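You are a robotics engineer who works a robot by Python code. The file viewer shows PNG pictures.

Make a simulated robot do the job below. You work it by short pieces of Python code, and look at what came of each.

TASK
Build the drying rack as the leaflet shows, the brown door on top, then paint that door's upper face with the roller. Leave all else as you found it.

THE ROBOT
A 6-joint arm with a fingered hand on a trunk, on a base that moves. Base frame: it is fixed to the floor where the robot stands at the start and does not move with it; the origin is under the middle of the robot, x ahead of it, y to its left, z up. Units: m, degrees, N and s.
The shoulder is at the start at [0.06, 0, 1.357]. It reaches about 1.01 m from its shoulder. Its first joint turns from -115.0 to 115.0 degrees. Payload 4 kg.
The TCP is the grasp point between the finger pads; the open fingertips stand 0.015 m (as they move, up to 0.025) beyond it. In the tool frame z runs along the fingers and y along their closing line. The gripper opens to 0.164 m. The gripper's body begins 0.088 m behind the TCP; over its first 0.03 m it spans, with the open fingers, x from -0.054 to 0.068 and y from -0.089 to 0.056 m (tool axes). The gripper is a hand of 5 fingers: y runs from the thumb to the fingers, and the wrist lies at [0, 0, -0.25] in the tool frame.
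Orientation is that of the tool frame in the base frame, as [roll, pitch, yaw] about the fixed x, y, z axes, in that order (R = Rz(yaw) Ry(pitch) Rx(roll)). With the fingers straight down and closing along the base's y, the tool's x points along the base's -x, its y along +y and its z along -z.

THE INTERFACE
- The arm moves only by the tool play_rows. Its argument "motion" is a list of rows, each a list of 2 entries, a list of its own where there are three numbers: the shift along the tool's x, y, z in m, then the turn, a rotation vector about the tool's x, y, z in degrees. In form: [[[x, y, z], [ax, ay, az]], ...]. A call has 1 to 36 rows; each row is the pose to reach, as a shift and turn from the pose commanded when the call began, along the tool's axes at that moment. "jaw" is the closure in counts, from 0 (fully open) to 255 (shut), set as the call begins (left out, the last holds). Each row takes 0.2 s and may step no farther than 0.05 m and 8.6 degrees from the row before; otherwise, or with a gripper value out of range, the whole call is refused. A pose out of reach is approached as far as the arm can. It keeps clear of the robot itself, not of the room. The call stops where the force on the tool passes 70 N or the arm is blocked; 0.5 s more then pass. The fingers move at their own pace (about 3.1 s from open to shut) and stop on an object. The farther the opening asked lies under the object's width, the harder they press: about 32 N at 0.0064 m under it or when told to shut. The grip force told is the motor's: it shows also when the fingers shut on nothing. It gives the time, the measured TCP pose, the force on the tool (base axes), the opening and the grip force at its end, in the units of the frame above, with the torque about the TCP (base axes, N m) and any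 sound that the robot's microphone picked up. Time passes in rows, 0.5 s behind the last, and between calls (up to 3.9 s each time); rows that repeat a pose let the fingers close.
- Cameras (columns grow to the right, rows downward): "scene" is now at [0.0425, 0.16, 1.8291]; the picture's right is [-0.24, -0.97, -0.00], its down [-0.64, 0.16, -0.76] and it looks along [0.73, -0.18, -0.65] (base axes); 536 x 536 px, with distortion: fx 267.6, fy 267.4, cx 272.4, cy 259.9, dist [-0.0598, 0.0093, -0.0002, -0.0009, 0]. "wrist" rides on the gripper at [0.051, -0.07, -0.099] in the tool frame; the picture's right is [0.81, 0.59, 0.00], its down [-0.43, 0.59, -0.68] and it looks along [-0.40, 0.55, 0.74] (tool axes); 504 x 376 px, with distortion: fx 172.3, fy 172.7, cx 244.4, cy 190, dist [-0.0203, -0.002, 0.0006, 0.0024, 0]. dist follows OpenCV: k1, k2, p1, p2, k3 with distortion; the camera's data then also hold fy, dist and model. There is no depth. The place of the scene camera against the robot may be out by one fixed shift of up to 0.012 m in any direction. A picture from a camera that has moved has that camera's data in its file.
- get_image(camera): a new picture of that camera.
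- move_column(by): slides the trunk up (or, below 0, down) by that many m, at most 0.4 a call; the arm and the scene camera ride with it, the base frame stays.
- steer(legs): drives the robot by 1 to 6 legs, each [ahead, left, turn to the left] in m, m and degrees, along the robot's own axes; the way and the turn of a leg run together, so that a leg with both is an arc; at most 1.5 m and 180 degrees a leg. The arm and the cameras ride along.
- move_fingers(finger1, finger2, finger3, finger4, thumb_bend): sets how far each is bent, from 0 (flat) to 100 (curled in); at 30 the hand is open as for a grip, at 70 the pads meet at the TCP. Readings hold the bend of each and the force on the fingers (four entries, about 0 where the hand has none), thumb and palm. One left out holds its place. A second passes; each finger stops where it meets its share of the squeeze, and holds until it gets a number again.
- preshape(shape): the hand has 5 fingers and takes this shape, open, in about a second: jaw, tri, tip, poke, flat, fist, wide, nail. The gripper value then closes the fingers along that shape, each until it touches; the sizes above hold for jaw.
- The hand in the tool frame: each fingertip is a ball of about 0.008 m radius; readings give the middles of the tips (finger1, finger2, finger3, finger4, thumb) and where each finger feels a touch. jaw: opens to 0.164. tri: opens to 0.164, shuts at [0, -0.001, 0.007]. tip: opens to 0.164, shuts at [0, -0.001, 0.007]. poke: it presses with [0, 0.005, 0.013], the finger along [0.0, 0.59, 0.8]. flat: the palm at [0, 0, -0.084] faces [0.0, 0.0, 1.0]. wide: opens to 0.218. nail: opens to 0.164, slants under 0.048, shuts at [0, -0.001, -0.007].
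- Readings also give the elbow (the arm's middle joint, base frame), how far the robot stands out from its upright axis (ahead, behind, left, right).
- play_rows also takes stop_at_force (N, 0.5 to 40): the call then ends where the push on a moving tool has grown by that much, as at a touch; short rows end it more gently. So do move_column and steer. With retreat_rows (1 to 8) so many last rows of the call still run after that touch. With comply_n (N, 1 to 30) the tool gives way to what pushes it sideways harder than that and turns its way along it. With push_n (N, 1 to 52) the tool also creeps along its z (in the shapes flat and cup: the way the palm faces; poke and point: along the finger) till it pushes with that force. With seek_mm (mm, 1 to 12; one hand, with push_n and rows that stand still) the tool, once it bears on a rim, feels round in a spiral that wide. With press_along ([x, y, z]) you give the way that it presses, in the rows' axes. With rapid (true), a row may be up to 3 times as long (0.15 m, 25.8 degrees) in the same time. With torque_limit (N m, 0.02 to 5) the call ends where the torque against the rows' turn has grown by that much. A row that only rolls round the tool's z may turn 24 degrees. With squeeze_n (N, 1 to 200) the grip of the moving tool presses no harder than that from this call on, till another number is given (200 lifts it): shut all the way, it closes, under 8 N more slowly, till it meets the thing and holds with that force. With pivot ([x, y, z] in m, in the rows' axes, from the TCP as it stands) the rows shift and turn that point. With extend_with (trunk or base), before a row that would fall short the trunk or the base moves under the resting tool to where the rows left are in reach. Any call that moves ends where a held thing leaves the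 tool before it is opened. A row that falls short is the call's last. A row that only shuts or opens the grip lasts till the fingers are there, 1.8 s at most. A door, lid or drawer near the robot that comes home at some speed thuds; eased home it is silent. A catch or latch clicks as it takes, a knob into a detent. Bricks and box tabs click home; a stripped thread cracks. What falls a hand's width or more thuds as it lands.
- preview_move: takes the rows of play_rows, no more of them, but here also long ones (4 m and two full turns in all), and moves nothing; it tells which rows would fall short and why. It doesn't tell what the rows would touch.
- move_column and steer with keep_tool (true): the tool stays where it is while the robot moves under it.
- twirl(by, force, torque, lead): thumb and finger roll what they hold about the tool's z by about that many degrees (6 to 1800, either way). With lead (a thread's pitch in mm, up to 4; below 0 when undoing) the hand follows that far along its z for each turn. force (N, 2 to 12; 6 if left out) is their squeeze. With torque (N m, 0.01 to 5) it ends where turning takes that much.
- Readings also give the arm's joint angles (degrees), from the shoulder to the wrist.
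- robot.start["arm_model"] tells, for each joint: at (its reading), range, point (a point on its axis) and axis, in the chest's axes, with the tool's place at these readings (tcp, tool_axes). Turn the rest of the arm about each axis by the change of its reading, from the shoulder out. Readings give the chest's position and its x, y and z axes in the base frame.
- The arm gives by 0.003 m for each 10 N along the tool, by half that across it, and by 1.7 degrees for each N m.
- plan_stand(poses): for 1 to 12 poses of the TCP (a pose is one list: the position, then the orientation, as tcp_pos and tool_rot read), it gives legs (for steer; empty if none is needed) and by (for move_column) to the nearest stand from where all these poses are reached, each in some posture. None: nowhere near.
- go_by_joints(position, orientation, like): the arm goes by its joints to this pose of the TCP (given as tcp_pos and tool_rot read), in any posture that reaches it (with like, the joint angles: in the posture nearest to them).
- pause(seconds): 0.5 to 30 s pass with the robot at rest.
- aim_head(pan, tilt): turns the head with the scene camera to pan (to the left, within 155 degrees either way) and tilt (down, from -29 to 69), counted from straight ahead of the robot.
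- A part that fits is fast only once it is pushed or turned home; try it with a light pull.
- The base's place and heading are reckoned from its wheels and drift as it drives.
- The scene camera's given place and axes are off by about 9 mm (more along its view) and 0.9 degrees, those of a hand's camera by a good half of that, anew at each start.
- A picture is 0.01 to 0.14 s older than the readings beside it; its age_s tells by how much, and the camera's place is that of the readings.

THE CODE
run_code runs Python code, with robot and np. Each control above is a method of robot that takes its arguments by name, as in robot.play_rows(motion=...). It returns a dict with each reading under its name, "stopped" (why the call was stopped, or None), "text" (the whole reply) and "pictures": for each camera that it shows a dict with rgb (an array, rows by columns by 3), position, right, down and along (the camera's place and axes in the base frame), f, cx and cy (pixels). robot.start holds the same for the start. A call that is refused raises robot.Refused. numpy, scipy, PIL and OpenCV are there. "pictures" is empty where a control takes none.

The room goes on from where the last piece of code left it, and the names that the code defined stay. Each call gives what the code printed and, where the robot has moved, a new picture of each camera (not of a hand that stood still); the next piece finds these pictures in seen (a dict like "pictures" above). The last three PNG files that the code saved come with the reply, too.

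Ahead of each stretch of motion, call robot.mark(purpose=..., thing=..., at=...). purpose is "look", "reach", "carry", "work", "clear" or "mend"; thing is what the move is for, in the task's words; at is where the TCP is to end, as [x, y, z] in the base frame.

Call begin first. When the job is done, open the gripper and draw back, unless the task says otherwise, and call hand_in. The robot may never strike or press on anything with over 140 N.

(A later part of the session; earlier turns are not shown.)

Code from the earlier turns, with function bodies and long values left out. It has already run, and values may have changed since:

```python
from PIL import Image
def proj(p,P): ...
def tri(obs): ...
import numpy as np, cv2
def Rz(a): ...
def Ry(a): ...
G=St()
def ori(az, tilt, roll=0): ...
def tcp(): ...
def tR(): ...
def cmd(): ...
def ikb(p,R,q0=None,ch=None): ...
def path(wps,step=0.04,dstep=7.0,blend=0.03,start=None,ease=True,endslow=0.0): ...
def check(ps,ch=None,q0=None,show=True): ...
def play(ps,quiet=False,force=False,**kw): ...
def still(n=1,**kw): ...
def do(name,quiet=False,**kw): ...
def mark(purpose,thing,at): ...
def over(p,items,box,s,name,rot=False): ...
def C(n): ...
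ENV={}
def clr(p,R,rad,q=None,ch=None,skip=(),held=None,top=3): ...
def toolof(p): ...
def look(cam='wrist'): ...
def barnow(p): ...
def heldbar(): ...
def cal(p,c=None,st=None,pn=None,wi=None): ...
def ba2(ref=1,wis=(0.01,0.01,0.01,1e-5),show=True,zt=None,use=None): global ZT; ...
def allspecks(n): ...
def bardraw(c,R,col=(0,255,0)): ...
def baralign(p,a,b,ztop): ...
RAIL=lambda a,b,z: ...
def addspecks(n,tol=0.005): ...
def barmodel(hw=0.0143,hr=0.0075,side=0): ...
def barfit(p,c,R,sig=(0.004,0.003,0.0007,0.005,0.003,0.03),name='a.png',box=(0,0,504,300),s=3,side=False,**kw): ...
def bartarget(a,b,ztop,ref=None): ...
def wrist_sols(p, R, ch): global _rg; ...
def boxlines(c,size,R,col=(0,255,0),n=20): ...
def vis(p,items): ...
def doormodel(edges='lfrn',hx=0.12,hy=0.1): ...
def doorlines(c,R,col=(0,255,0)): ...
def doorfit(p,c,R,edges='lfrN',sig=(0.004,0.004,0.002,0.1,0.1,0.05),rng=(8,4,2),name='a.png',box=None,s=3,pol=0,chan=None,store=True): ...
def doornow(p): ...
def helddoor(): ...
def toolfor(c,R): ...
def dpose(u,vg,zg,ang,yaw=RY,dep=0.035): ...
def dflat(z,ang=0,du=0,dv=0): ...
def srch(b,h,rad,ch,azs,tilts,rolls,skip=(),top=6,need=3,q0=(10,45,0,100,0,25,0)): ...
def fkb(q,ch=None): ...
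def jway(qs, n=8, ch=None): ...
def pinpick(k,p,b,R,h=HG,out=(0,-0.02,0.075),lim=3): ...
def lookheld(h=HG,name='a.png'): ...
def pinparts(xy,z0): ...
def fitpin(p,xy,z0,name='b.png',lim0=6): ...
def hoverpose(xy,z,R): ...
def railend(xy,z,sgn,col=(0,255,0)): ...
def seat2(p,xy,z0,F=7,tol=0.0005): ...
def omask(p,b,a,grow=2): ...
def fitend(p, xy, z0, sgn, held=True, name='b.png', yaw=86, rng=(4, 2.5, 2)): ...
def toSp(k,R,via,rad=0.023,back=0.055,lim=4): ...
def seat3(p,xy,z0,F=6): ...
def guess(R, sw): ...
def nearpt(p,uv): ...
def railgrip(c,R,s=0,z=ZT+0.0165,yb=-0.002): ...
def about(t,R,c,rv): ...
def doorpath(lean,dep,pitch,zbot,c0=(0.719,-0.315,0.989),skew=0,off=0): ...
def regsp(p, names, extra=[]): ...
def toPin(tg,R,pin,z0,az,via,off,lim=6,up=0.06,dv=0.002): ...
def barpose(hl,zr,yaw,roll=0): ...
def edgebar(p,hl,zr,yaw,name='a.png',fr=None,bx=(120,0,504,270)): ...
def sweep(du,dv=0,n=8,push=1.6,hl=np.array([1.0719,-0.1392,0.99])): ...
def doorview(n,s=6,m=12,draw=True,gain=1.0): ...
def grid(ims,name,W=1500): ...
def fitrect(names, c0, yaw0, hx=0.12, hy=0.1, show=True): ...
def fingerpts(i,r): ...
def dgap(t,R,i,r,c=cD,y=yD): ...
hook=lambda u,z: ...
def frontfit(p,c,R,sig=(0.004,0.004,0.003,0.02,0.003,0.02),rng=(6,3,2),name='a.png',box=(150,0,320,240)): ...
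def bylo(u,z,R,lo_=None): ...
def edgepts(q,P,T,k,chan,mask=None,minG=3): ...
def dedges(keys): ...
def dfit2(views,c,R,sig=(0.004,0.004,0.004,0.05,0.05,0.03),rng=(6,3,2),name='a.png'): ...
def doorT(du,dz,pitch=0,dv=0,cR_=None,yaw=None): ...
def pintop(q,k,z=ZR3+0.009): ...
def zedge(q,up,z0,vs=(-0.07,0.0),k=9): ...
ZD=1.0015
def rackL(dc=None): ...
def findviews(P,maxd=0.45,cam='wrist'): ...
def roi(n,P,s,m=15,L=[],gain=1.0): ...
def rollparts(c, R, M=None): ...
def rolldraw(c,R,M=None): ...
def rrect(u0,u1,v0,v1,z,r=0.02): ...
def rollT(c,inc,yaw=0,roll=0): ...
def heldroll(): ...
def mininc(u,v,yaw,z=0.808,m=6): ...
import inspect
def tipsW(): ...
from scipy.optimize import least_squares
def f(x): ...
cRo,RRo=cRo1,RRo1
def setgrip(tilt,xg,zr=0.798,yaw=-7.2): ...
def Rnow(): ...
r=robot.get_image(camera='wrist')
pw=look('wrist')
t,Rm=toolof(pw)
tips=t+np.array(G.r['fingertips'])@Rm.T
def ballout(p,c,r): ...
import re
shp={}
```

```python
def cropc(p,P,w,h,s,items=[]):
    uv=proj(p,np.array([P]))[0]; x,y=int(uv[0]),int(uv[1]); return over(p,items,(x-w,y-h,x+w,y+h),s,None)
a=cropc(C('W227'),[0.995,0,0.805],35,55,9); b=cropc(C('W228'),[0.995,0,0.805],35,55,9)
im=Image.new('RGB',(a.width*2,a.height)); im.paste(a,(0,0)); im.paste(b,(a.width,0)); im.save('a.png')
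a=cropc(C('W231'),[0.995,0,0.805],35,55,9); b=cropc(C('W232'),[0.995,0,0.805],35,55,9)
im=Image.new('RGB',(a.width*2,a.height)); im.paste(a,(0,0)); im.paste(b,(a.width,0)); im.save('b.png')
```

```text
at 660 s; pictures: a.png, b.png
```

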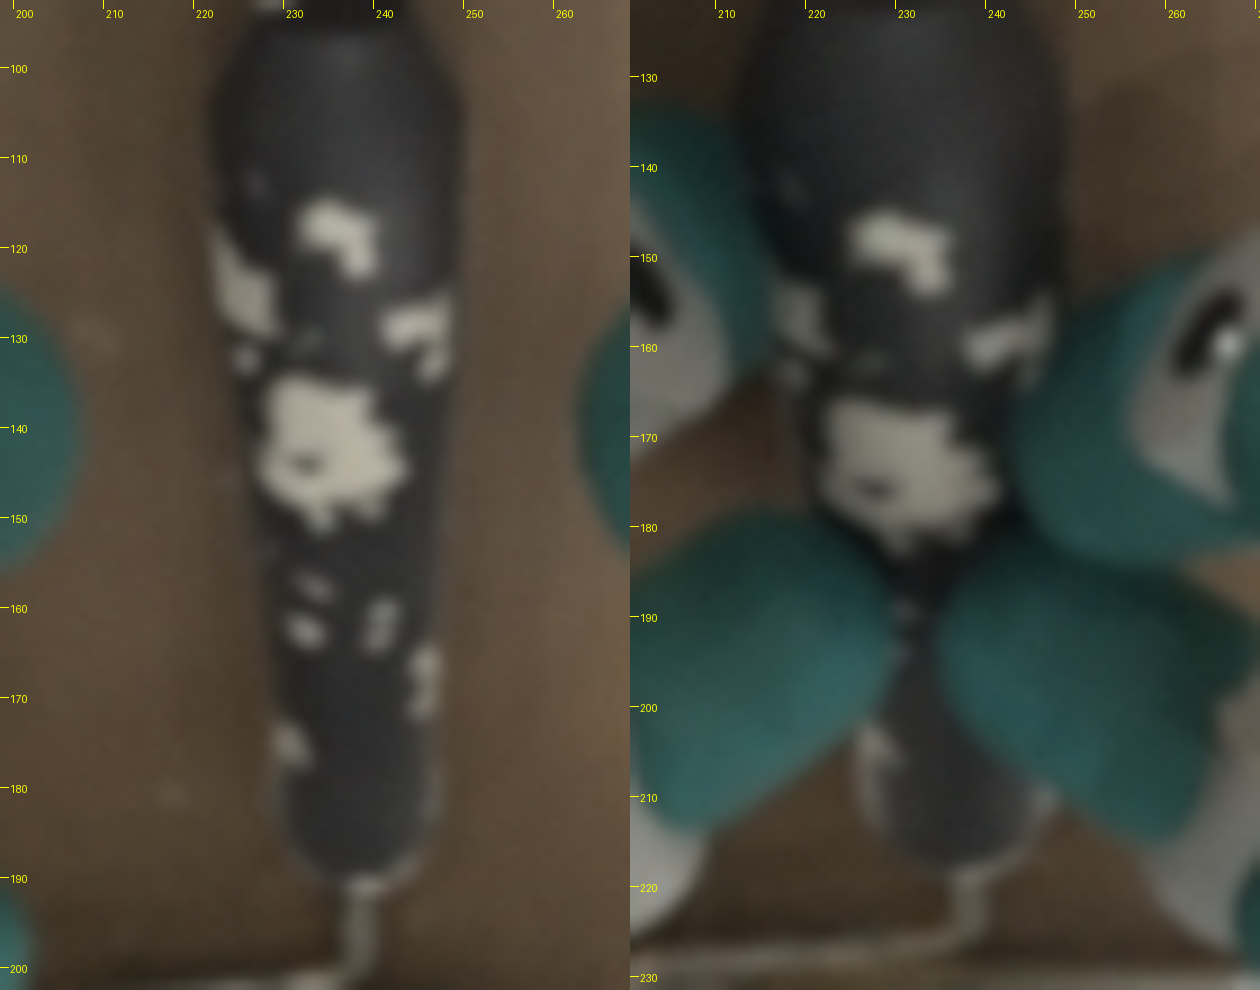

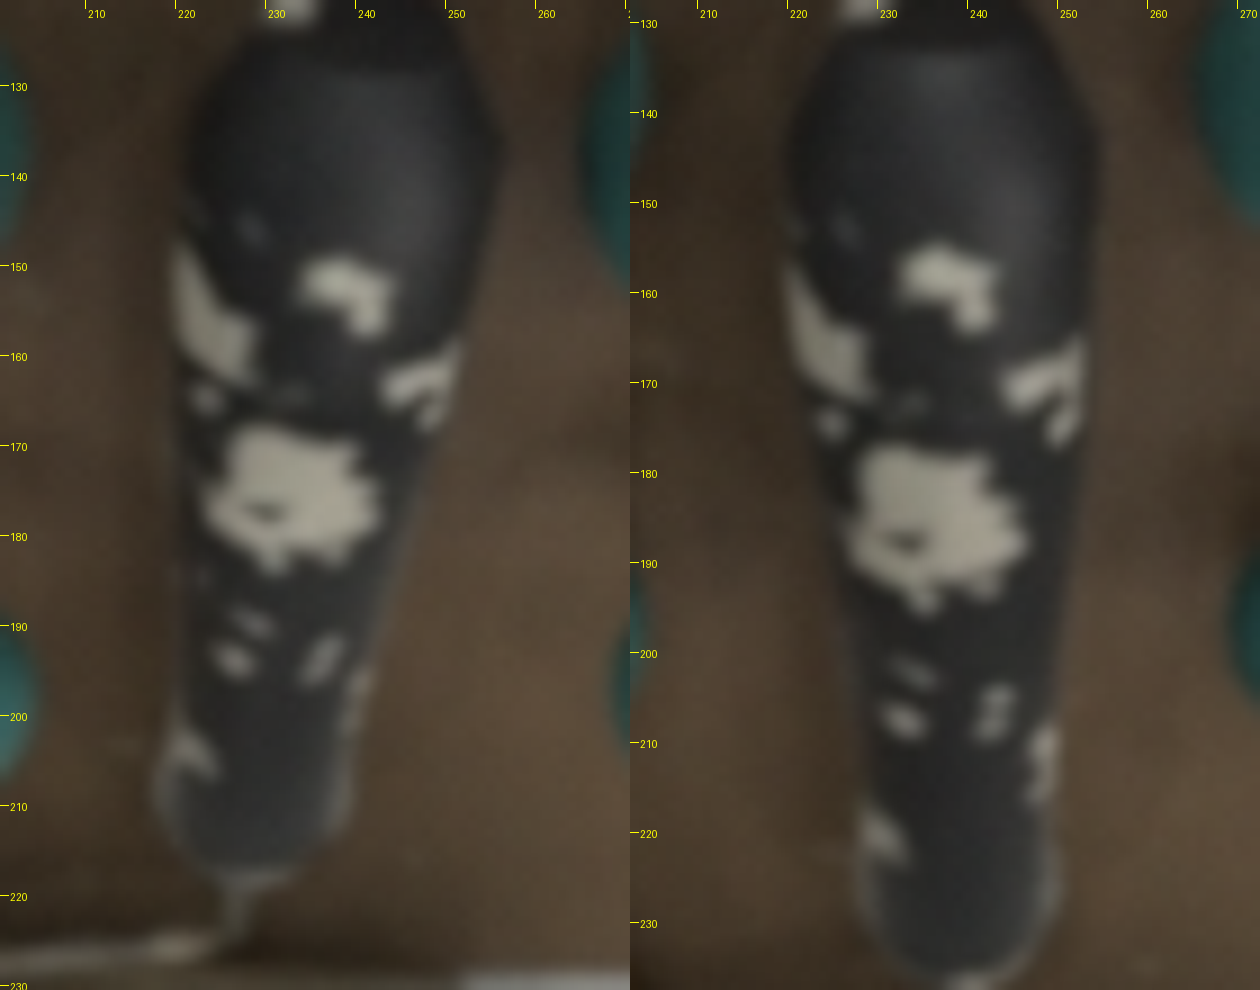

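```python
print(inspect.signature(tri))
def tri2(obs):
    def f(x): return np.concatenate([proj(p,np.array([x]))[0]-uv for p,uv in obs])
    s=least_squares(f,[1,0,0.81]); return s.x.round(4),s.fun.round(1)
print(tri2([(C('W227'),(232.6,144)),(C('W228'),(227.8,176.2))]))
print(tri2([(C('W227'),(238.5,122)),(C('W228'),(233.7,152.5))]))
print(tri2([(C('W231'),(230.2,177.3)),(C('W232'),(233.5,188))]))
print(tri2([(C('W231'),(241.2,156)),(C('W232'),(240.6,162.5))]))
for n in ['W227','W228','W231','W232']: print(toolof(C(n))[0])
```

```text
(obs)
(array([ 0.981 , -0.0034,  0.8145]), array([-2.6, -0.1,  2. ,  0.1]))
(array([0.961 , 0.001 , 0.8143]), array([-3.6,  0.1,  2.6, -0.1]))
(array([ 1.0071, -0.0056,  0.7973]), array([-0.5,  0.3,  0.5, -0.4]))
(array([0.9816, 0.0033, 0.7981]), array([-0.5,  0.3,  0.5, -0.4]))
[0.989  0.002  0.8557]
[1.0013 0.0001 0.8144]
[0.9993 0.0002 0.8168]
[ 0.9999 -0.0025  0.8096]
at 660 s; pictures: none, as the robot has not moved
```

```python
p,R=cmd(); print(p)
def pivot_pose(p,R,loc,Rn,dz):
    w=p+R@loc+[0,0,dz]; return w-Rn@loc,Rn
fw=np.array([-0.5878,0.809,0])
locR=fw*-0.025+[0,0,0.008]; locF=fw*0.006+[0,0,0.008]
for tl in (-8,-11,-14):
    tp=pivot_pose(p,R,locR,ori(-7.2,tl,36),0.012)
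    ps=path([tp],step=0.01,dstep=4)
    Q,E=check(ps); print(tl,tp[0],tp[0]+tp[1]@locF)
    print(clr(tp[0],tp[1],[0.03,0.035,0.105,0.035,0.03],Q[-1],None,(),None,top=5))
# reach at tray and door for other in-hand tilts
rc0,rR0=G.rc.copy(),G.rR.copy()
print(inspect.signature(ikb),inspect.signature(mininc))
for tl in (6,3,0,-3):
    setgrip(tl,-0.148)
    out=[]
    for c,inc,yaw in [((1.0,0.158,0.808),31,-90),((1.0,0.195,0.808),40,-90),((1.11,-0.33,ZD+.015),8,-4),((1.11,-0.21,ZD+.015),8,-4),((0.87,-0.33,ZD+.015),8,-4),((0.87,-0.2,ZD+.015),8,-4)]:
        t_,R_=rollT(c,inc,yaw); ps=path([(p+[0,0,0.22],R),(t_+[0,0,0.03],R_),(t_,R_)],step=0.04,dstep=7)
        Q,E=check(ps,show=False); out.append((round(float(E[-1]),1),Q[-1].round(0)[[3,5,6]].tolist()))
    print(tl,out)
G.rc,G.rR=rc0,rR0
```

```text
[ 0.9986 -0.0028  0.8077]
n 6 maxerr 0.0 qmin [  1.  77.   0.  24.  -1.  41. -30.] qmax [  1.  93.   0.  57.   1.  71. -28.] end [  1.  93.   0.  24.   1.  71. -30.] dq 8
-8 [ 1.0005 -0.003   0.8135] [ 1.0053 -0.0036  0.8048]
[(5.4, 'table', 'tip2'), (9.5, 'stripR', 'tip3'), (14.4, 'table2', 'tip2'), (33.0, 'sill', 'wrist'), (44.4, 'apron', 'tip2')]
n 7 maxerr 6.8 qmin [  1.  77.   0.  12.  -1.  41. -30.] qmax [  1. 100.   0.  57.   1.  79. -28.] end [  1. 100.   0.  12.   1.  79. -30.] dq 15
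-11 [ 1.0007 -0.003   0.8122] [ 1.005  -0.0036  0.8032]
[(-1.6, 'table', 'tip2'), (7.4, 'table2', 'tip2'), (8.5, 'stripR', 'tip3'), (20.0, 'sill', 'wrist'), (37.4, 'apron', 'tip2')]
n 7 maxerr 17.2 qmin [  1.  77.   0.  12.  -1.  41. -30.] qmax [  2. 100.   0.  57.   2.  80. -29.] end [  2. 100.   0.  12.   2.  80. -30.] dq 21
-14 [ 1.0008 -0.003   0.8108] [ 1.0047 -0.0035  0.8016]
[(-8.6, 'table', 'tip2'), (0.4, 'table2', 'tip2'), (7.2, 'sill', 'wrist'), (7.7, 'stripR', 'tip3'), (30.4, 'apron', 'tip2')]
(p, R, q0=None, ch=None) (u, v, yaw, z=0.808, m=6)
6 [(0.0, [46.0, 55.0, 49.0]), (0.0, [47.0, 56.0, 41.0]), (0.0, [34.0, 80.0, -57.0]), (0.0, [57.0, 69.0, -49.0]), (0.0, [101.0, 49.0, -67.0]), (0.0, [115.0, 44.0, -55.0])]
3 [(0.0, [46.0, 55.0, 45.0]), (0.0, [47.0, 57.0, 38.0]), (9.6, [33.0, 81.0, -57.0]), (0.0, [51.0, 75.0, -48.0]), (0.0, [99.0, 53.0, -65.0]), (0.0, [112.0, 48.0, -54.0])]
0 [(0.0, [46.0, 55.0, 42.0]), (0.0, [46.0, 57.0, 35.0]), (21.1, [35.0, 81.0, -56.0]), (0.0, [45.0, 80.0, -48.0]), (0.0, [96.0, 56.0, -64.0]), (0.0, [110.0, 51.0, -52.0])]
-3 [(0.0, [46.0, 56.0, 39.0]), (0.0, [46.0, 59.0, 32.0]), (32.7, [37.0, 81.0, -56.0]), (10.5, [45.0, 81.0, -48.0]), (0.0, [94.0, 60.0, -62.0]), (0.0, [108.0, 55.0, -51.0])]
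at 660 s; pictures: none, as the robot has not moved
```

```python
mark('mend','roller',[1.0,-0.002,0.805])
r=do('move_fingers',finger1=53,thumb_bend=53,finger2=60,finger4=60,finger3=2)
pw=look('wrist'); 
over(pw,rolldraw(cRo,RRo),(160,90,320,290),5,'w.png')
print(cmd()[0],tcp(),toolof(pw)[0])
```

```text
t 661.5 tcp [ 0.9986 -0.0001  0.8097] d [-0.   2.6  2. ] F [-2.3  1.9  7.8] T [0.22 0.36 0.04] w 0.0314 gf 3.6 ff [7.3, 0.0, 0.0, 0.1, 0.1, 0.0] stop None
    mean force: [-0.21, 0.38, 5.43]
    bend: [51.0, 60.0, 4.0, 61.0, 59.0]
    fingertips: [[0.0436, -0.0148, 0.0088], [0.0195, 0.0237, 0.0038], [-0.0683, 0.0939, -0.01], [-0.0284, -0.0116, 0.0027], [0.0, -0.0316, 0.0067]]
    touch: [[0.0433, -0.0196, 0.0183], -, -, -, -]
    joint angles: [0.7, 75.7, 0.0, 59.3, -0.8, 39.5, -28.4]
    robot x, y, heading: [0.2387, 0.0483, 7.1]
    chest position: [0.2397, 0.05, 1.27]
    stops so far: 1
[ 0.9986 -0.0028  0.8077] [ 0.9986 -0.0001  0.8097] [ 0.9985 -0.0007  0.8105]
at 662 s; pictures: scene, wrist, w.png
```

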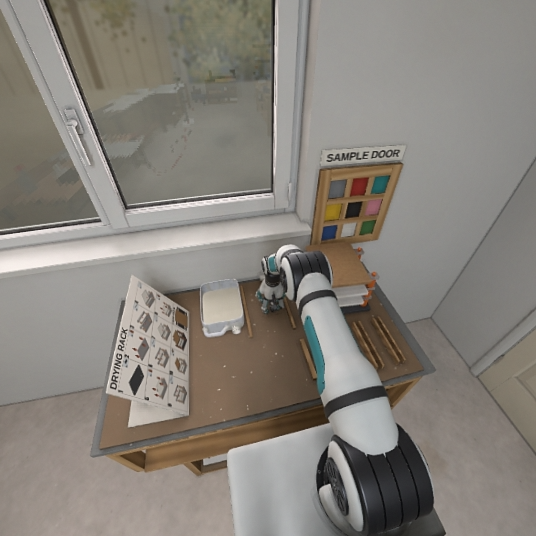

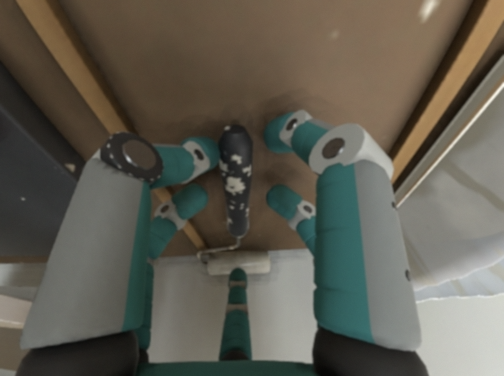

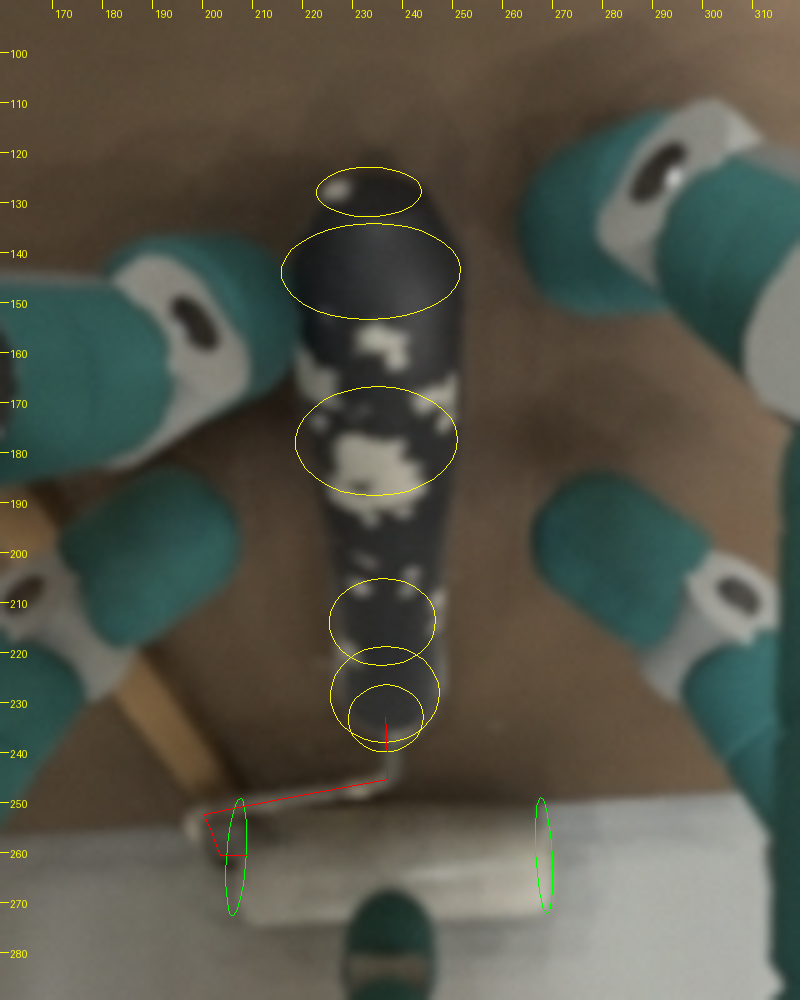

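```python
p,R=cmd()
R1=ori(-7.2,-2,36); p1=np.array([0.9988,-0.0028,0.8058])
ps=path([(p+[0,0,0.001],ori(-7.2,2,36)),(p1,R1)],step=0.004,dstep=3,blend=0.001); check(ps)
r=play(ps+[ps[-1]],squeeze_n=5)
pw=look('wrist'); t,Rm=toolof(pw)
def tipsW(): 
    return tcp()+np.array(G.r['fingertips'])@toolof(look('wrist'))[1].T
print(G.r['fingertips'],G.r['bend']); print((tcp()+np.array(G.r['fingertips'])@Rm.T).round(4),t)
over(pw,rolldraw(cRo,RRo),(160,100,320,310),5,'w.png')
```

```text
n 5 maxerr 0.0 qmin [  1.  77.   0.  44.  -1.  40. -30.] qmax [  1.  84.   0.  57.   0.  55. -28.] end [  1.  84.   0.  44.   0.  55. -30.] dq 5
t 663.2 tcp [ 0.9992 -0.0031  0.8051] d [ 0.4 -0.3 -0.7] F [-0.8 -0.   0.1] T [ 0.02 -0.02 -0.01] w 0.0358 gf 0.0 ff [0.1, 0.0, 0.0, 0.0, 0.0, 0.0] stop None
    joints allow a turn about the tool's z of: [200.0, -140.0]
    stops so far: 1
[[0.0403, -0.0105, 0.0076], [0.0165, 0.0209, 0.0056], [-0.0683, 0.0939, -0.01], [-0.0246, -0.0082, 0.0056], [-0.0006, -0.043, 0.0065]] [54.0, 61.0, 4.0, 61.0, 53.0]
[[ 0.9703  0.0272  0.7987]
 [ 1.0093  0.0214  0.7993]
 [ 1.1146 -0.0177  0.811 ]
 [ 1.0036 -0.0286  0.7992]
 [ 0.9616 -0.0244  0.7998]] [ 1.0011 -0.0015  0.8062]
at 663 s; pictures: scene, wrist, w.png
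```

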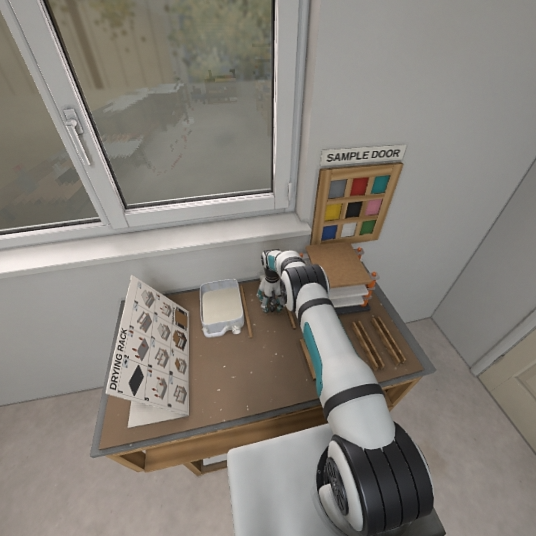

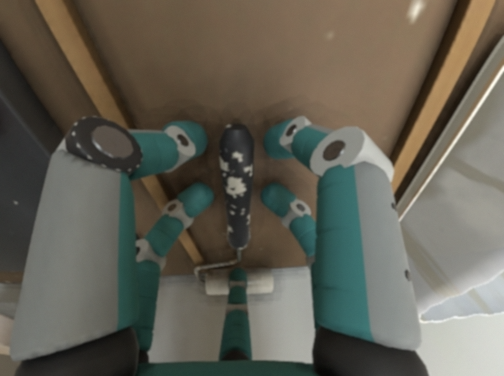

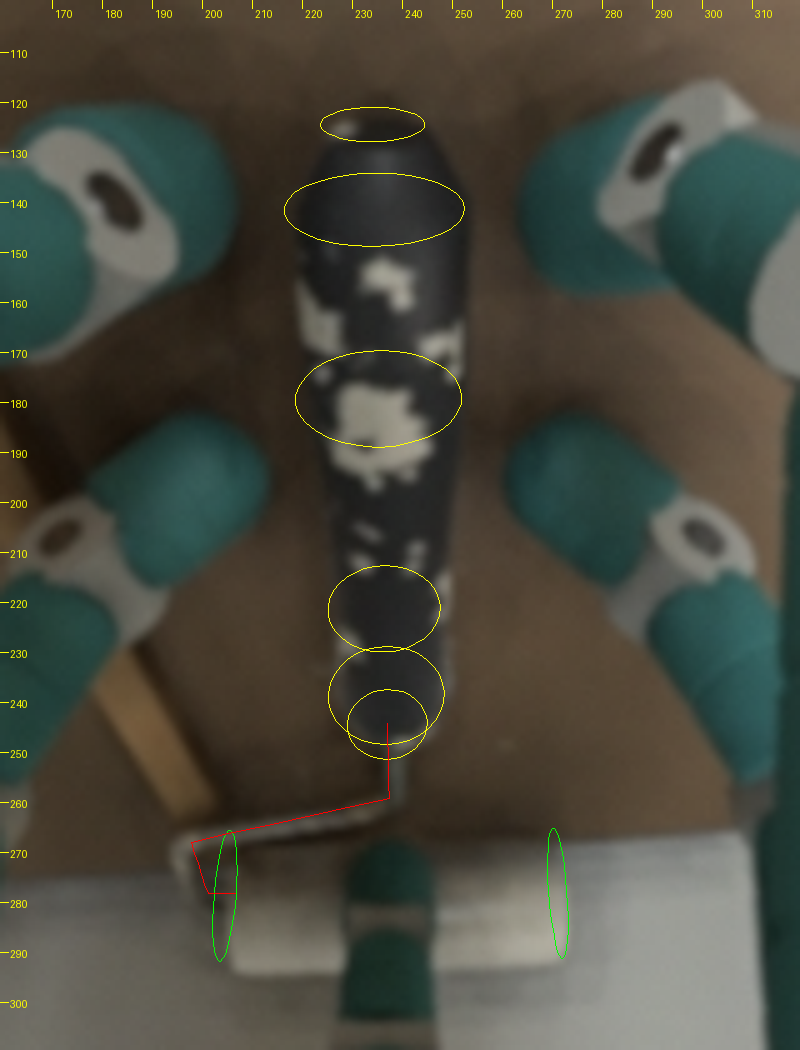

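```python
r=do('move_fingers',finger2=80,finger4=80)
pw=look('wrist'); t,Rm=toolof(pw)
print((tcp()+np.array(G.r['fingertips'])@Rm.T).round(4),t)
over(pw,rolldraw(cRo,RRo),(160,100,320,310),5,'w.png')
```

```text
t 664.5 tcp [ 0.9993 -0.0031  0.8051] d [ 0.5 -0.3 -0.7] F [0.3 0.7 0.2] T [ 0.03 -0.    0.01] w 0.0356 gf 0.1 ff [0.0, 0.0, 0.0, 0.0, 0.0, 0.0] stop None
    mean force: [0.02, 0.18, 0.0]
    bend: [54.0, 65.0, 4.0, 66.0, 53.0]
    fingertips: [[0.0403, -0.0105, 0.0076], [0.0121, 0.0164, 0.0035], [-0.0683, 0.0939, -0.01], [-0.0183, -0.0049, 0.0043], [-0.0006, -0.043, 0.0065]]
    joint angles: [1.1, 82.9, 0.0, 44.8, 0.5, 54.2, -29.6]
    robot x, y, heading: [0.2388, 0.0483, 7.1]
    chest position: [0.2409, 0.0503, 1.2692]
    stops so far: 1
[[ 0.9704  0.0271  0.7987]
 [ 1.0077  0.0154  0.8014]
 [ 1.1147 -0.0177  0.811 ]
 [ 1.0036 -0.0215  0.8005]
 [ 0.9617 -0.0244  0.7998]] [ 1.0013 -0.0015  0.8061]
at 665 s; pictures: scene, wrist, w.png
```

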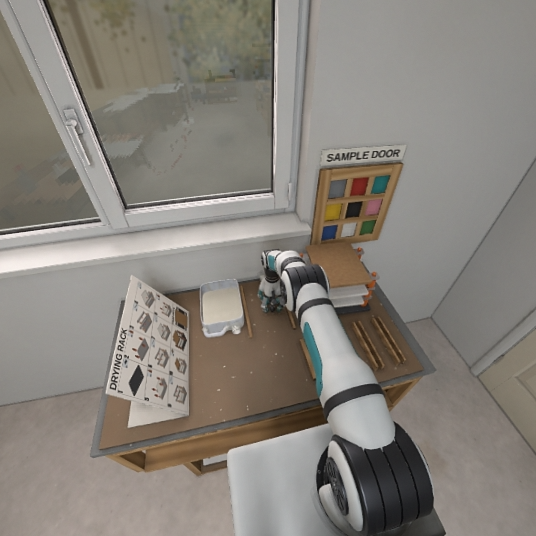

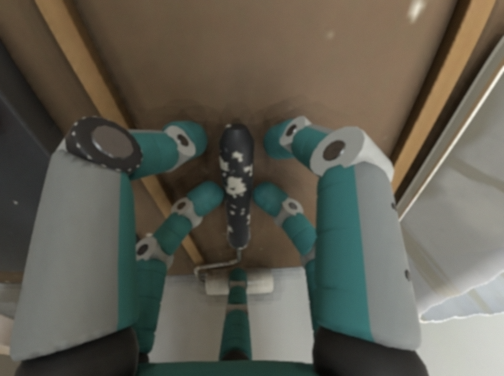

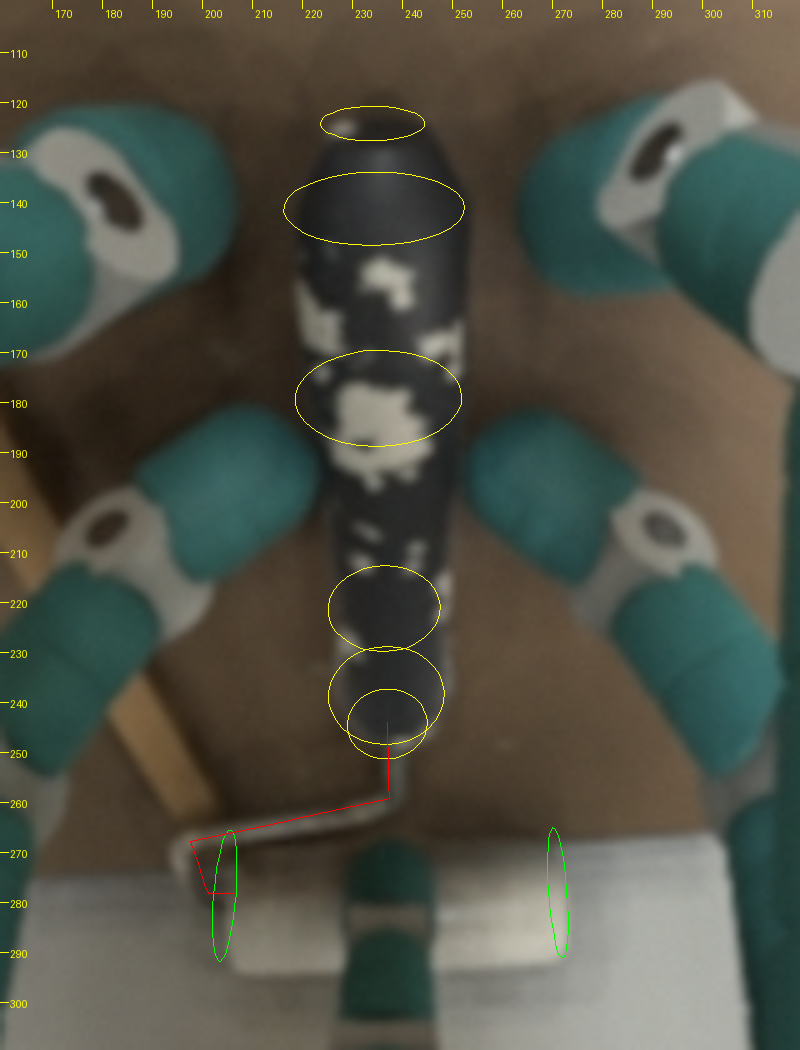

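```python
r=do('move_fingers',finger2=63,finger4=63)
pw=look('wrist'); t,Rm=toolof(pw)
print((tcp()+np.array(G.r['fingertips'])@Rm.T).round(4),t)
# free fingertip heights against bend, from the log
rows_=[]
import json
for e in G.log:
    m=re.search(r'shape: (\w+)',e); f_=re.search(r'fingertips: (.*)',e); b=re.search(r'bend: (.*)',e); ff=re.search(r'finger forces: (.*)',e)
    if m and f_ and b and ff and m.group(1)=='jaw':
        F=json.loads(f_.group(1)); B=json.loads(b.group(1)); FF=json.loads(ff.group(1))
        for k in range(5): rows_.append((k,B[k],np.hypot(*F[k][:2]),F[k][2],FF[k]))
A=np.array(rows_)
for lo,hi in [(30,40),(40,50),(50,55),(55,60),(60,63),(63,66),(66,72)]:
    for nm_,m in (('free',A[:,4]<0.5),('load',A[:,4]>4)):
        s=A[(A[:,1]>=lo)&(A[:,1]<hi)&m]
        if len(s): print(lo,hi,nm_,len(s),s[:,1:].mean(0).round(4),s[:,3].std().round(4))
```

```text
t 665.5 tcp [ 0.9993 -0.0031  0.8051] d [ 0.5 -0.3 -0.7] F [ 0.9 -0.5 -0.3] T [-0.01 -0.01  0.02] w 0.0356 gf 0.0 ff [0.1, 0.0, 0.0, 0.1, 0.0, 0.0] stop None
    mean force: [-0.22, -0.1, -0.14]
    bend: [54.0, 63.0, 4.0, 63.0, 53.0]
    fingertips: [[0.0403, -0.0105, 0.0076], [0.0124, 0.0183, 0.0065], [-0.0683, 0.0939, -0.01], [-0.0214, -0.0066, 0.0062], [-0.0006, -0.043, 0.0065]]
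    joint angles: [1.1, 82.9, 0.0, 44.8, 0.5, 54.2, -29.6]
    robot x, y, heading: [0.2388, 0.0483, 7.1]
    chest position: [0.2409, 0.0503, 1.2692]
    stops so far: 1
[[ 0.9704  0.0271  0.7987]
 [ 1.0091  0.0166  0.7984]
 [ 1.1147 -0.0177  0.811 ]
 [ 1.0036 -0.025   0.7986]
 [ 0.9617 -0.0244  0.7998]] [ 1.0012 -0.0015  0.8061]
30 40 free 48 [30.4375  0.089   0.0069  0.0333] 0.0005
40 50 free 18 [47.6667  0.0537  0.0066  0.0389] 0.0007
50 55 free 55 [52.6727  0.0436  0.0065  0.0273] 0.0005
55 60 free 96 [56.5938  0.0356  0.0065  0.0313] 0.0006
55 60 load 10 [56.5     0.0369  0.0057 20.74  ] 0.0003
60 63 free 113 [61.9912  0.0243  0.0065  0.0327] 0.0006
60 63 load 2 [60.      0.0282  0.0062  9.35  ] 0.0004
63 66 free 92 [63.0326  0.0229  0.0063  0.0359] 0.0006
63 66 load 98 [63.7857  0.0223  0.0055 19.3684] 0.0014
66 72 free 45 [68.7111  0.008   0.0079  0.0333] 0.0009
66 72 load 267 [68.1348  0.0115  0.0063 18.1809] 0.0011
at 666 s; pictures: scene, wrist
```

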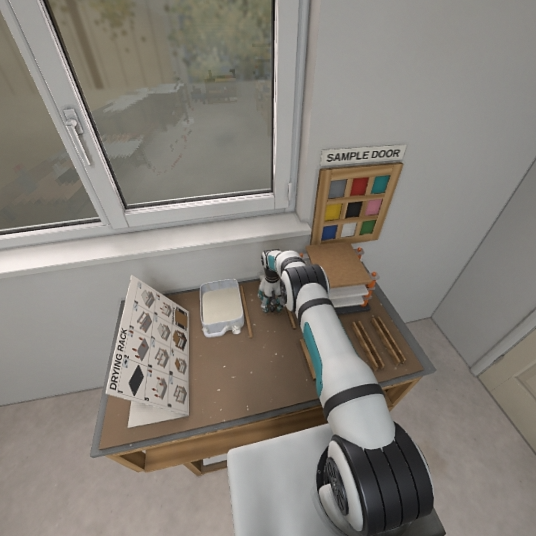

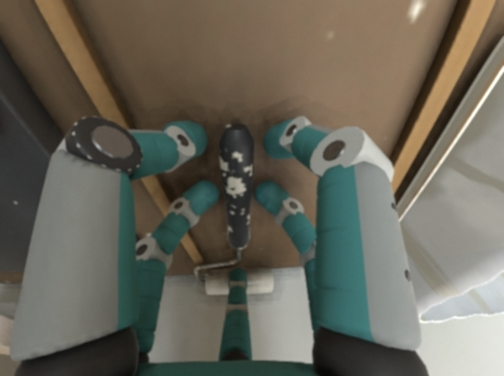

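```python
r=do('move_fingers',finger2=70,finger4=70)
pw=look('wrist'); t,Rm=toolof(pw)
print((tcp()+np.array(G.r['fingertips'])@Rm.T).round(4),t)
over(pw,rolldraw(cRo,RRo),(160,100,320,310),5,'w.png')
```

```text
t 666.8 tcp [ 0.9993 -0.0031  0.8051] d [ 0.5 -0.3 -0.7] F [-0.1 -0.5 -1. ] T [-0.05 -0.01  0.02] w 0.0356 gf 0.8 ff [0.0, 0.5, 0.1, 0.7, 0.1, 0.0] stop None
    mean force: [-0.04, 0.16, 0.23]
    bend: [54.0, 64.0, 4.0, 65.0, 53.0]
    fingertips: [[0.0403, -0.0105, 0.0076], [0.0115, 0.0156, 0.0074], [-0.0683, 0.0939, -0.01], [-0.0166, -0.0054, 0.0062], [-0.0006, -0.043, 0.0065]]
    touch: [-, [0.0057, 0.0102, 0.0073], -, [-0.0112, -0.001, 0.0063], -]
    joint angles: [1.1, 82.9, 0.0, 44.8, 0.5, 54.2, -29.6]
    robot x, y, heading: [0.2388, 0.0482, 7.1]
    chest position: [0.2409, 0.0503, 1.2692]
    stops so far: 1
[[ 0.9704  0.0271  0.7987]
 [ 1.0071  0.0145  0.7975]
 [ 1.1147 -0.0177  0.811 ]
 [ 1.0023 -0.0202  0.7987]
 [ 0.9617 -0.0244  0.7998]] [ 1.0013 -0.0016  0.8062]
at 667 s; pictures: scene, wrist, w.png
```

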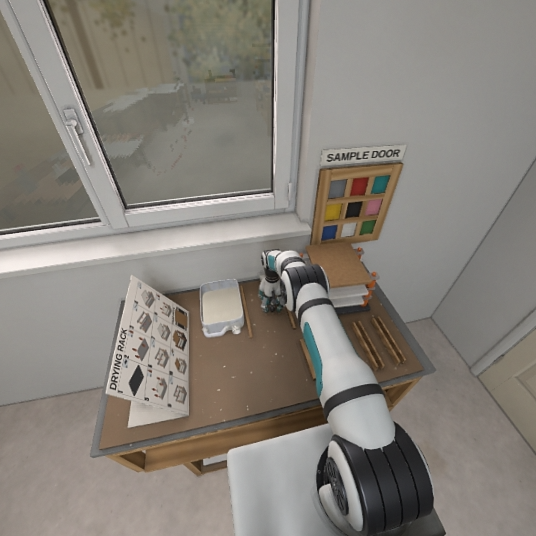

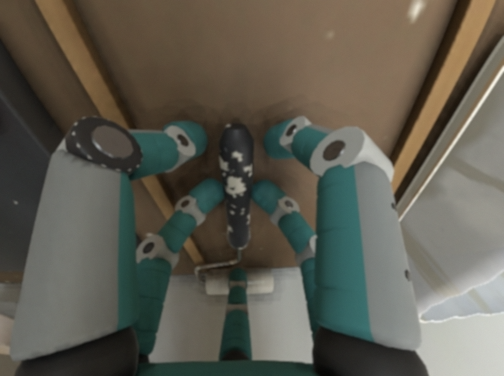

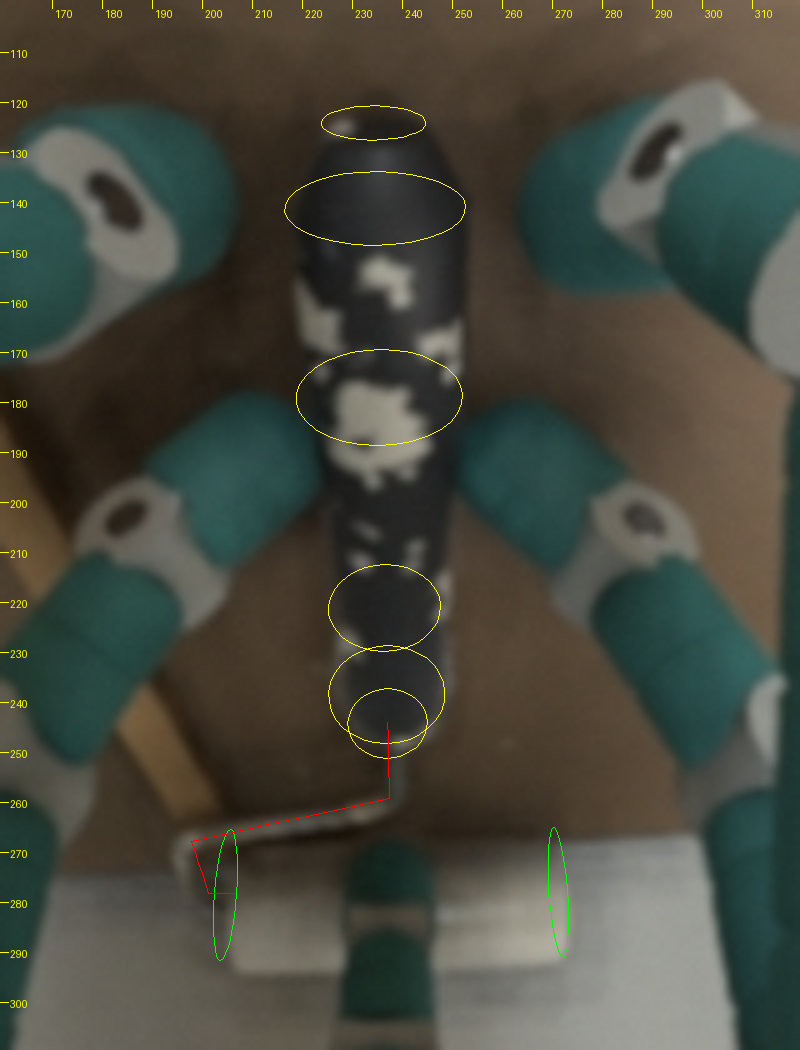

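```python
r=still(3,squeeze_n=12)
ff=G.r['finger forces']; print(ff,G.r['fingertips'])
if min(ff[1],ff[3])>=3:
    p,R=cmd()
    locF=fw*0.006+[0,0,0.0065]
    w=[pivot_pose(p,R,locF,ori(-7.2,tl,36),dz) for tl,dz in ((-1,0.003),(2,0.007),(5,0.011),(8,0.014))]
    ps=path(w,step=0.005,dstep=3,blend=0.0005); check(ps)
    r=play(ps)
    pw=look('wrist'); t,Rm=toolof(pw)
    print(G.r['fingertips'],G.r['touch']);print((tcp()+np.array(G.r['fingertips'])@Rm.T).round(4),t)
    over(pw,rolldraw(cRo,Rz(-7.2)@Ry(3.6)),(160,80,320,290),5,'w.png')
```

```text
t 667.6 tcp [ 0.9996 -0.0019  0.8073] d [0.8 0.9 1.5] F [ 0.4 -1.5  1.6] T [-0.04 -0.05  0.04] w 0.0356 gf 2.4 ff [0.0, 1.2, 0.0, 2.5, 0.0, 0.1] stop None
    mean force: [0.37, -0.5, 1.5]
    touch: [-, [0.0064, 0.0115, 0.0084], -, [-0.0133, -0.0012, 0.0119], -]
    joints allow a turn about the tool's z of: [200.0, -140.0]
    stops so far: 1
[0.0, 1.2, 0.0, 2.5, 0.0, 0.1] [[0.0403, -0.0105, 0.0076], [0.0108, 0.0149, 0.0084], [-0.0683, 0.0939, -0.01], [-0.0165, -0.0052, 0.0081], [-0.0006, -0.043, 0.0065]]
at 668 s; pictures: scene, wrist
```

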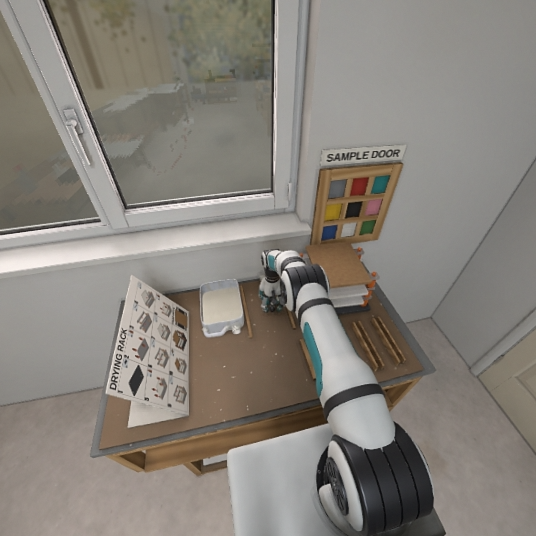

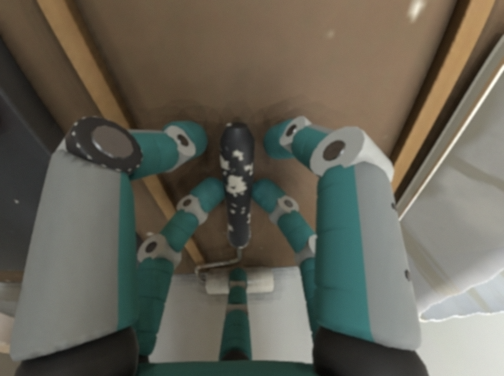

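```python
r=do('move_fingers',finger2=70,finger4=70)
ff=G.r['finger forces']
if min(ff[1],ff[3])>=2.5:
    p,R=cmd()
    locF=fw*0.005+[0,0,0.008]
    w=[pivot_pose(p,R,locF,ori(-7.2,tl,36),dz) for tl,dz in ((-1,0.002),(2,0.006),(5,0.010),(8,0.014))]
    ps=path(w,step=0.005,dstep=3,blend=0.0005); check(ps)
    r=play(ps)
pw=look('wrist'); t,Rm=toolof(pw)
print(G.r['fingertips'],G.r['touch']);print((tcp()+np.array(G.r['fingertips'])@Rm.T).round(4),t)
over(pw,rolldraw(cRo,Rz(-7.2)@Ry(3.6)),(160,80,320,290),5,'w.png')
```

```text
t 668.7 tcp [ 1.0012 -0.002   0.8074] d [2.4 0.8 1.6] F [ 0.8 -1.   3.7] T [-0.06 -0.01  0.01] w 0.0356 gf 3.9 ff [0.1, 2.5, 0.0, 4.8, 0.1, 0.1] stop None
    mean force: [0.56, -0.35, 3.71]
    bend: [54.0, 64.0, 4.0, 65.0, 53.0]
    fingertips: [[0.0403, -0.0105, 0.0076], [0.0114, 0.0152, 0.0094], [-0.0683, 0.0939, -0.01], [-0.0155, -0.0038, 0.0093], [-0.0006, -0.043, 0.0065]]
    touch: [-, [0.0055, 0.0107, 0.0081], -, [-0.0125, -0.0006, 0.0137], -]
    joint angles: [1.0, 82.7, 0.0, 44.8, 0.4, 54.2, -29.6]
    robot x, y, heading: [0.2388, 0.0483, 7.1]
    chest position: [0.2405, 0.0502, 1.2692]
    stops so far: 1
n 6 maxerr 0.0 qmin [  1.  73.   0.  46.  -2.  35. -29.] qmax [  1.  82.   0.  64.   0.  53. -28.] end [  1.  73.   0.  64.  -2.  35. -28.] dq 5
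t 670.2 tcp [ 0.999  -0.0002  0.8188] d [ 1.5  2.4 -0.1] F [-0.2  0.1 -0.7] T [-0.01 -0.03  0.01] w 0.0356 gf 2.3 ff [0.0, 1.9, 0.1, 2.1, 0.0, 0.0] stop None
    touch: [-, [0.0054, 0.0102, 0.0095], -, [-0.0108, -0.0022, 0.0086], -]
    joints allow a turn about the tool's z of: [200.0, -140.0]
    stops so far: 1
[[0.0403, -0.0105, 0.0076], [0.0114, 0.0152, 0.0094], [-0.0683, 0.0939, -0.01], [-0.0165, -0.0052, 0.0094], [-0.0006, -0.043, 0.0065]] [None, [0.0054, 0.0102, 0.0095], None, [-0.0108, -0.0022, 0.0086], None]
[[ 0.9717  0.0298  0.8067]
 [ 1.008   0.0169  0.8102]
 [ 1.1117 -0.0142  0.8448]
 [ 1.0036 -0.0173  0.8103]
 [ 0.9629 -0.0217  0.8077]] [ 0.9985 -0.0023  0.8191]
at 670 s; pictures: scene, wrist, w.png
```

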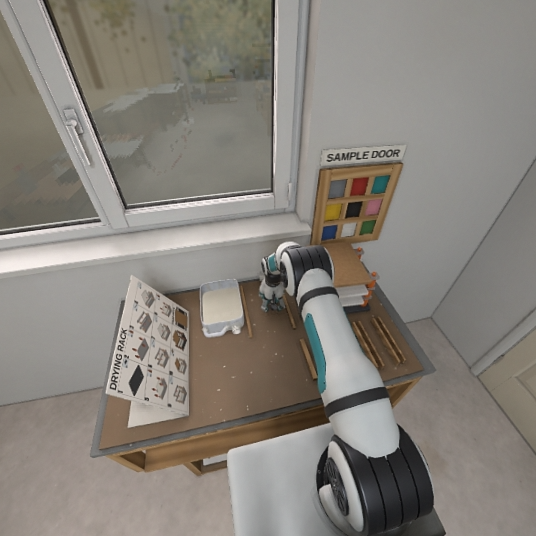

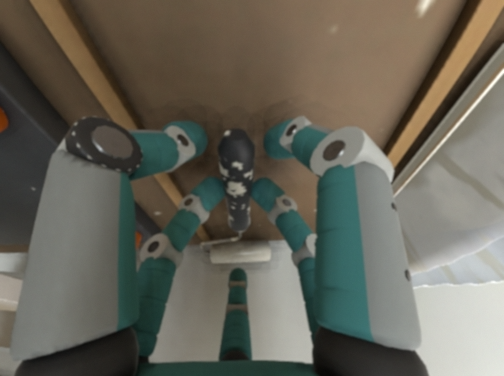

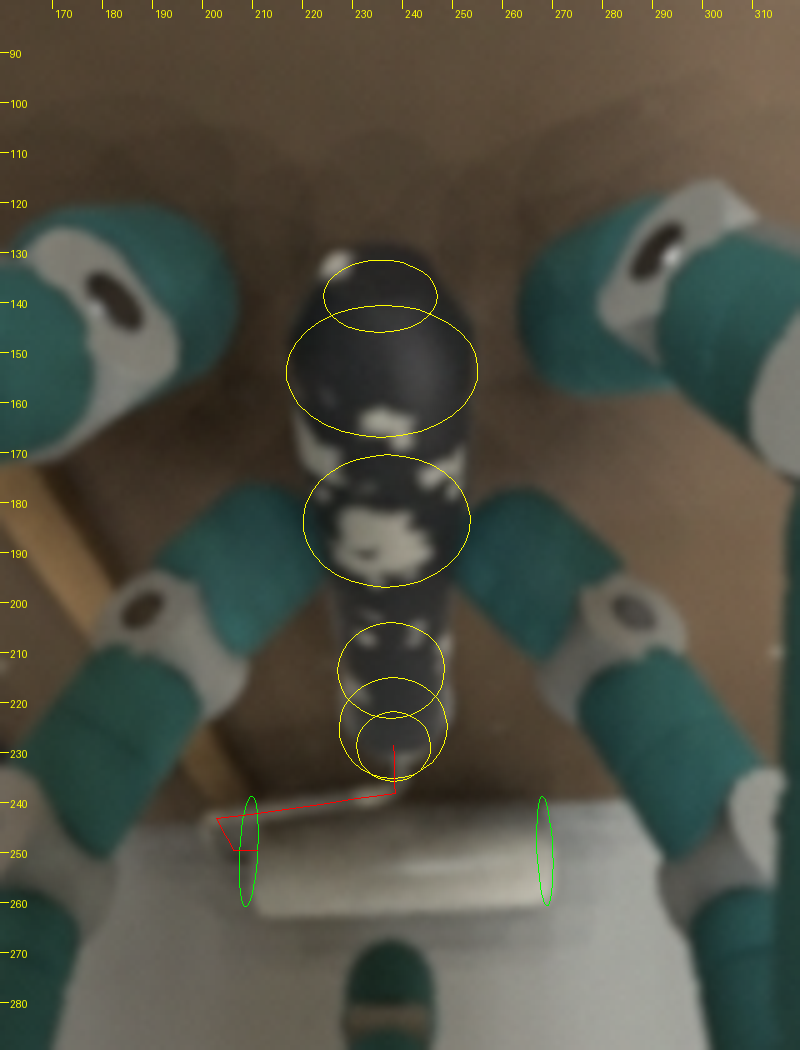

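```python
p,R=cmd()
ps=[pivot_pose(p,R,locF,ori(-7.2,9.5,36),0.001),pivot_pose(p,R,locF,ori(-7.2,10.5,36),0.002)]
r=play(ps,squeeze_n=40)
r=do('move_fingers',finger1=70,thumb_bend=70,finger2=70,finger4=70)
pw=look('wrist'); t,Rm=toolof(pw)
print(G.r['fingertips'],G.r['touch']);print((tcp()+np.array(G.r['fingertips'])@Rm.T).round(4),t)
over(pw,rolldraw(cRo,Rz(-7.2)@Ry(3.6)),(160,80,320,290),5,'w.png')
```

```text
t 671.0 tcp [ 0.9973 -0.0017  0.8202] d [ 0.2  0.9 -0.4] F [ 0.1 -0.1 -0.5] T [-0.   -0.02  0.01] w 0.0356 gf 2.0 ff [0.1, 1.8, 0.1, 1.9, 0.1, 0.0] stop None
    touch: [-, [0.0058, 0.0094, 0.0093], -, [-0.0098, -0.0016, 0.01], -]
    joints allow a turn about the tool's z of: [200.0, -140.0]
    stops so far: 1
t 672.3 tcp [ 0.9973 -0.0017  0.8202] d [ 0.2  0.9 -0.4] F [-0.  -0.2  0.1] T [ 0.02 -0.    0.  ] w 0.0154 gf 20.6 ff [10.9, 9.0, 0.0, 1.6, 19.8, 0.0] stop None
    mean force: [0.36, 0.13, -0.41]
    bend: [58.0, 59.0, 4.0, 68.0, 70.0]
    fingertips: [[0.0283, -0.0027, 0.0129], [0.0132, 0.02, 0.0131], [-0.0683, 0.0939, -0.01], [-0.0094, -0.002, 0.0088], [0.0001, -0.0123, 0.0092]]
    touch: [[0.0266, -0.0056, 0.0091], [0.0096, 0.017, 0.0119], -, [-0.0047, -0.0014, 0.0081], [0.0031, -0.0089, 0.0081]]
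    joint angles: [0.5, 71.2, 0.0, 67.5, -2.5, 30.9, -26.6]
    robot x, y, heading: [0.2388, 0.0483, 7.1]
    chest position: [0.2408, 0.0504, 1.2692]
    stops so far: 1
[[0.0283, -0.0027, 0.0129], [0.0132, 0.02, 0.0131], [-0.0683, 0.0939, -0.01], [-0.0094, -0.002, 0.0088], [0.0001, -0.0123, 0.0092]] [[0.0266, -0.0056, 0.0091], [0.0096, 0.017, 0.0119], None, [-0.0047, -0.0014, 0.0081], [0.0031, -0.0089, 0.0081]]
[[ 0.984   0.0215  0.8041]
 [ 1.0107  0.0192  0.8088]
 [ 1.1088 -0.016   0.851 ]
 [ 1.0016 -0.0111  0.8122]
 [ 0.9883 -0.0078  0.8093]] [ 0.9989 -0.0025  0.8199]
at 672 s; pictures: scene, wrist, w.png
```

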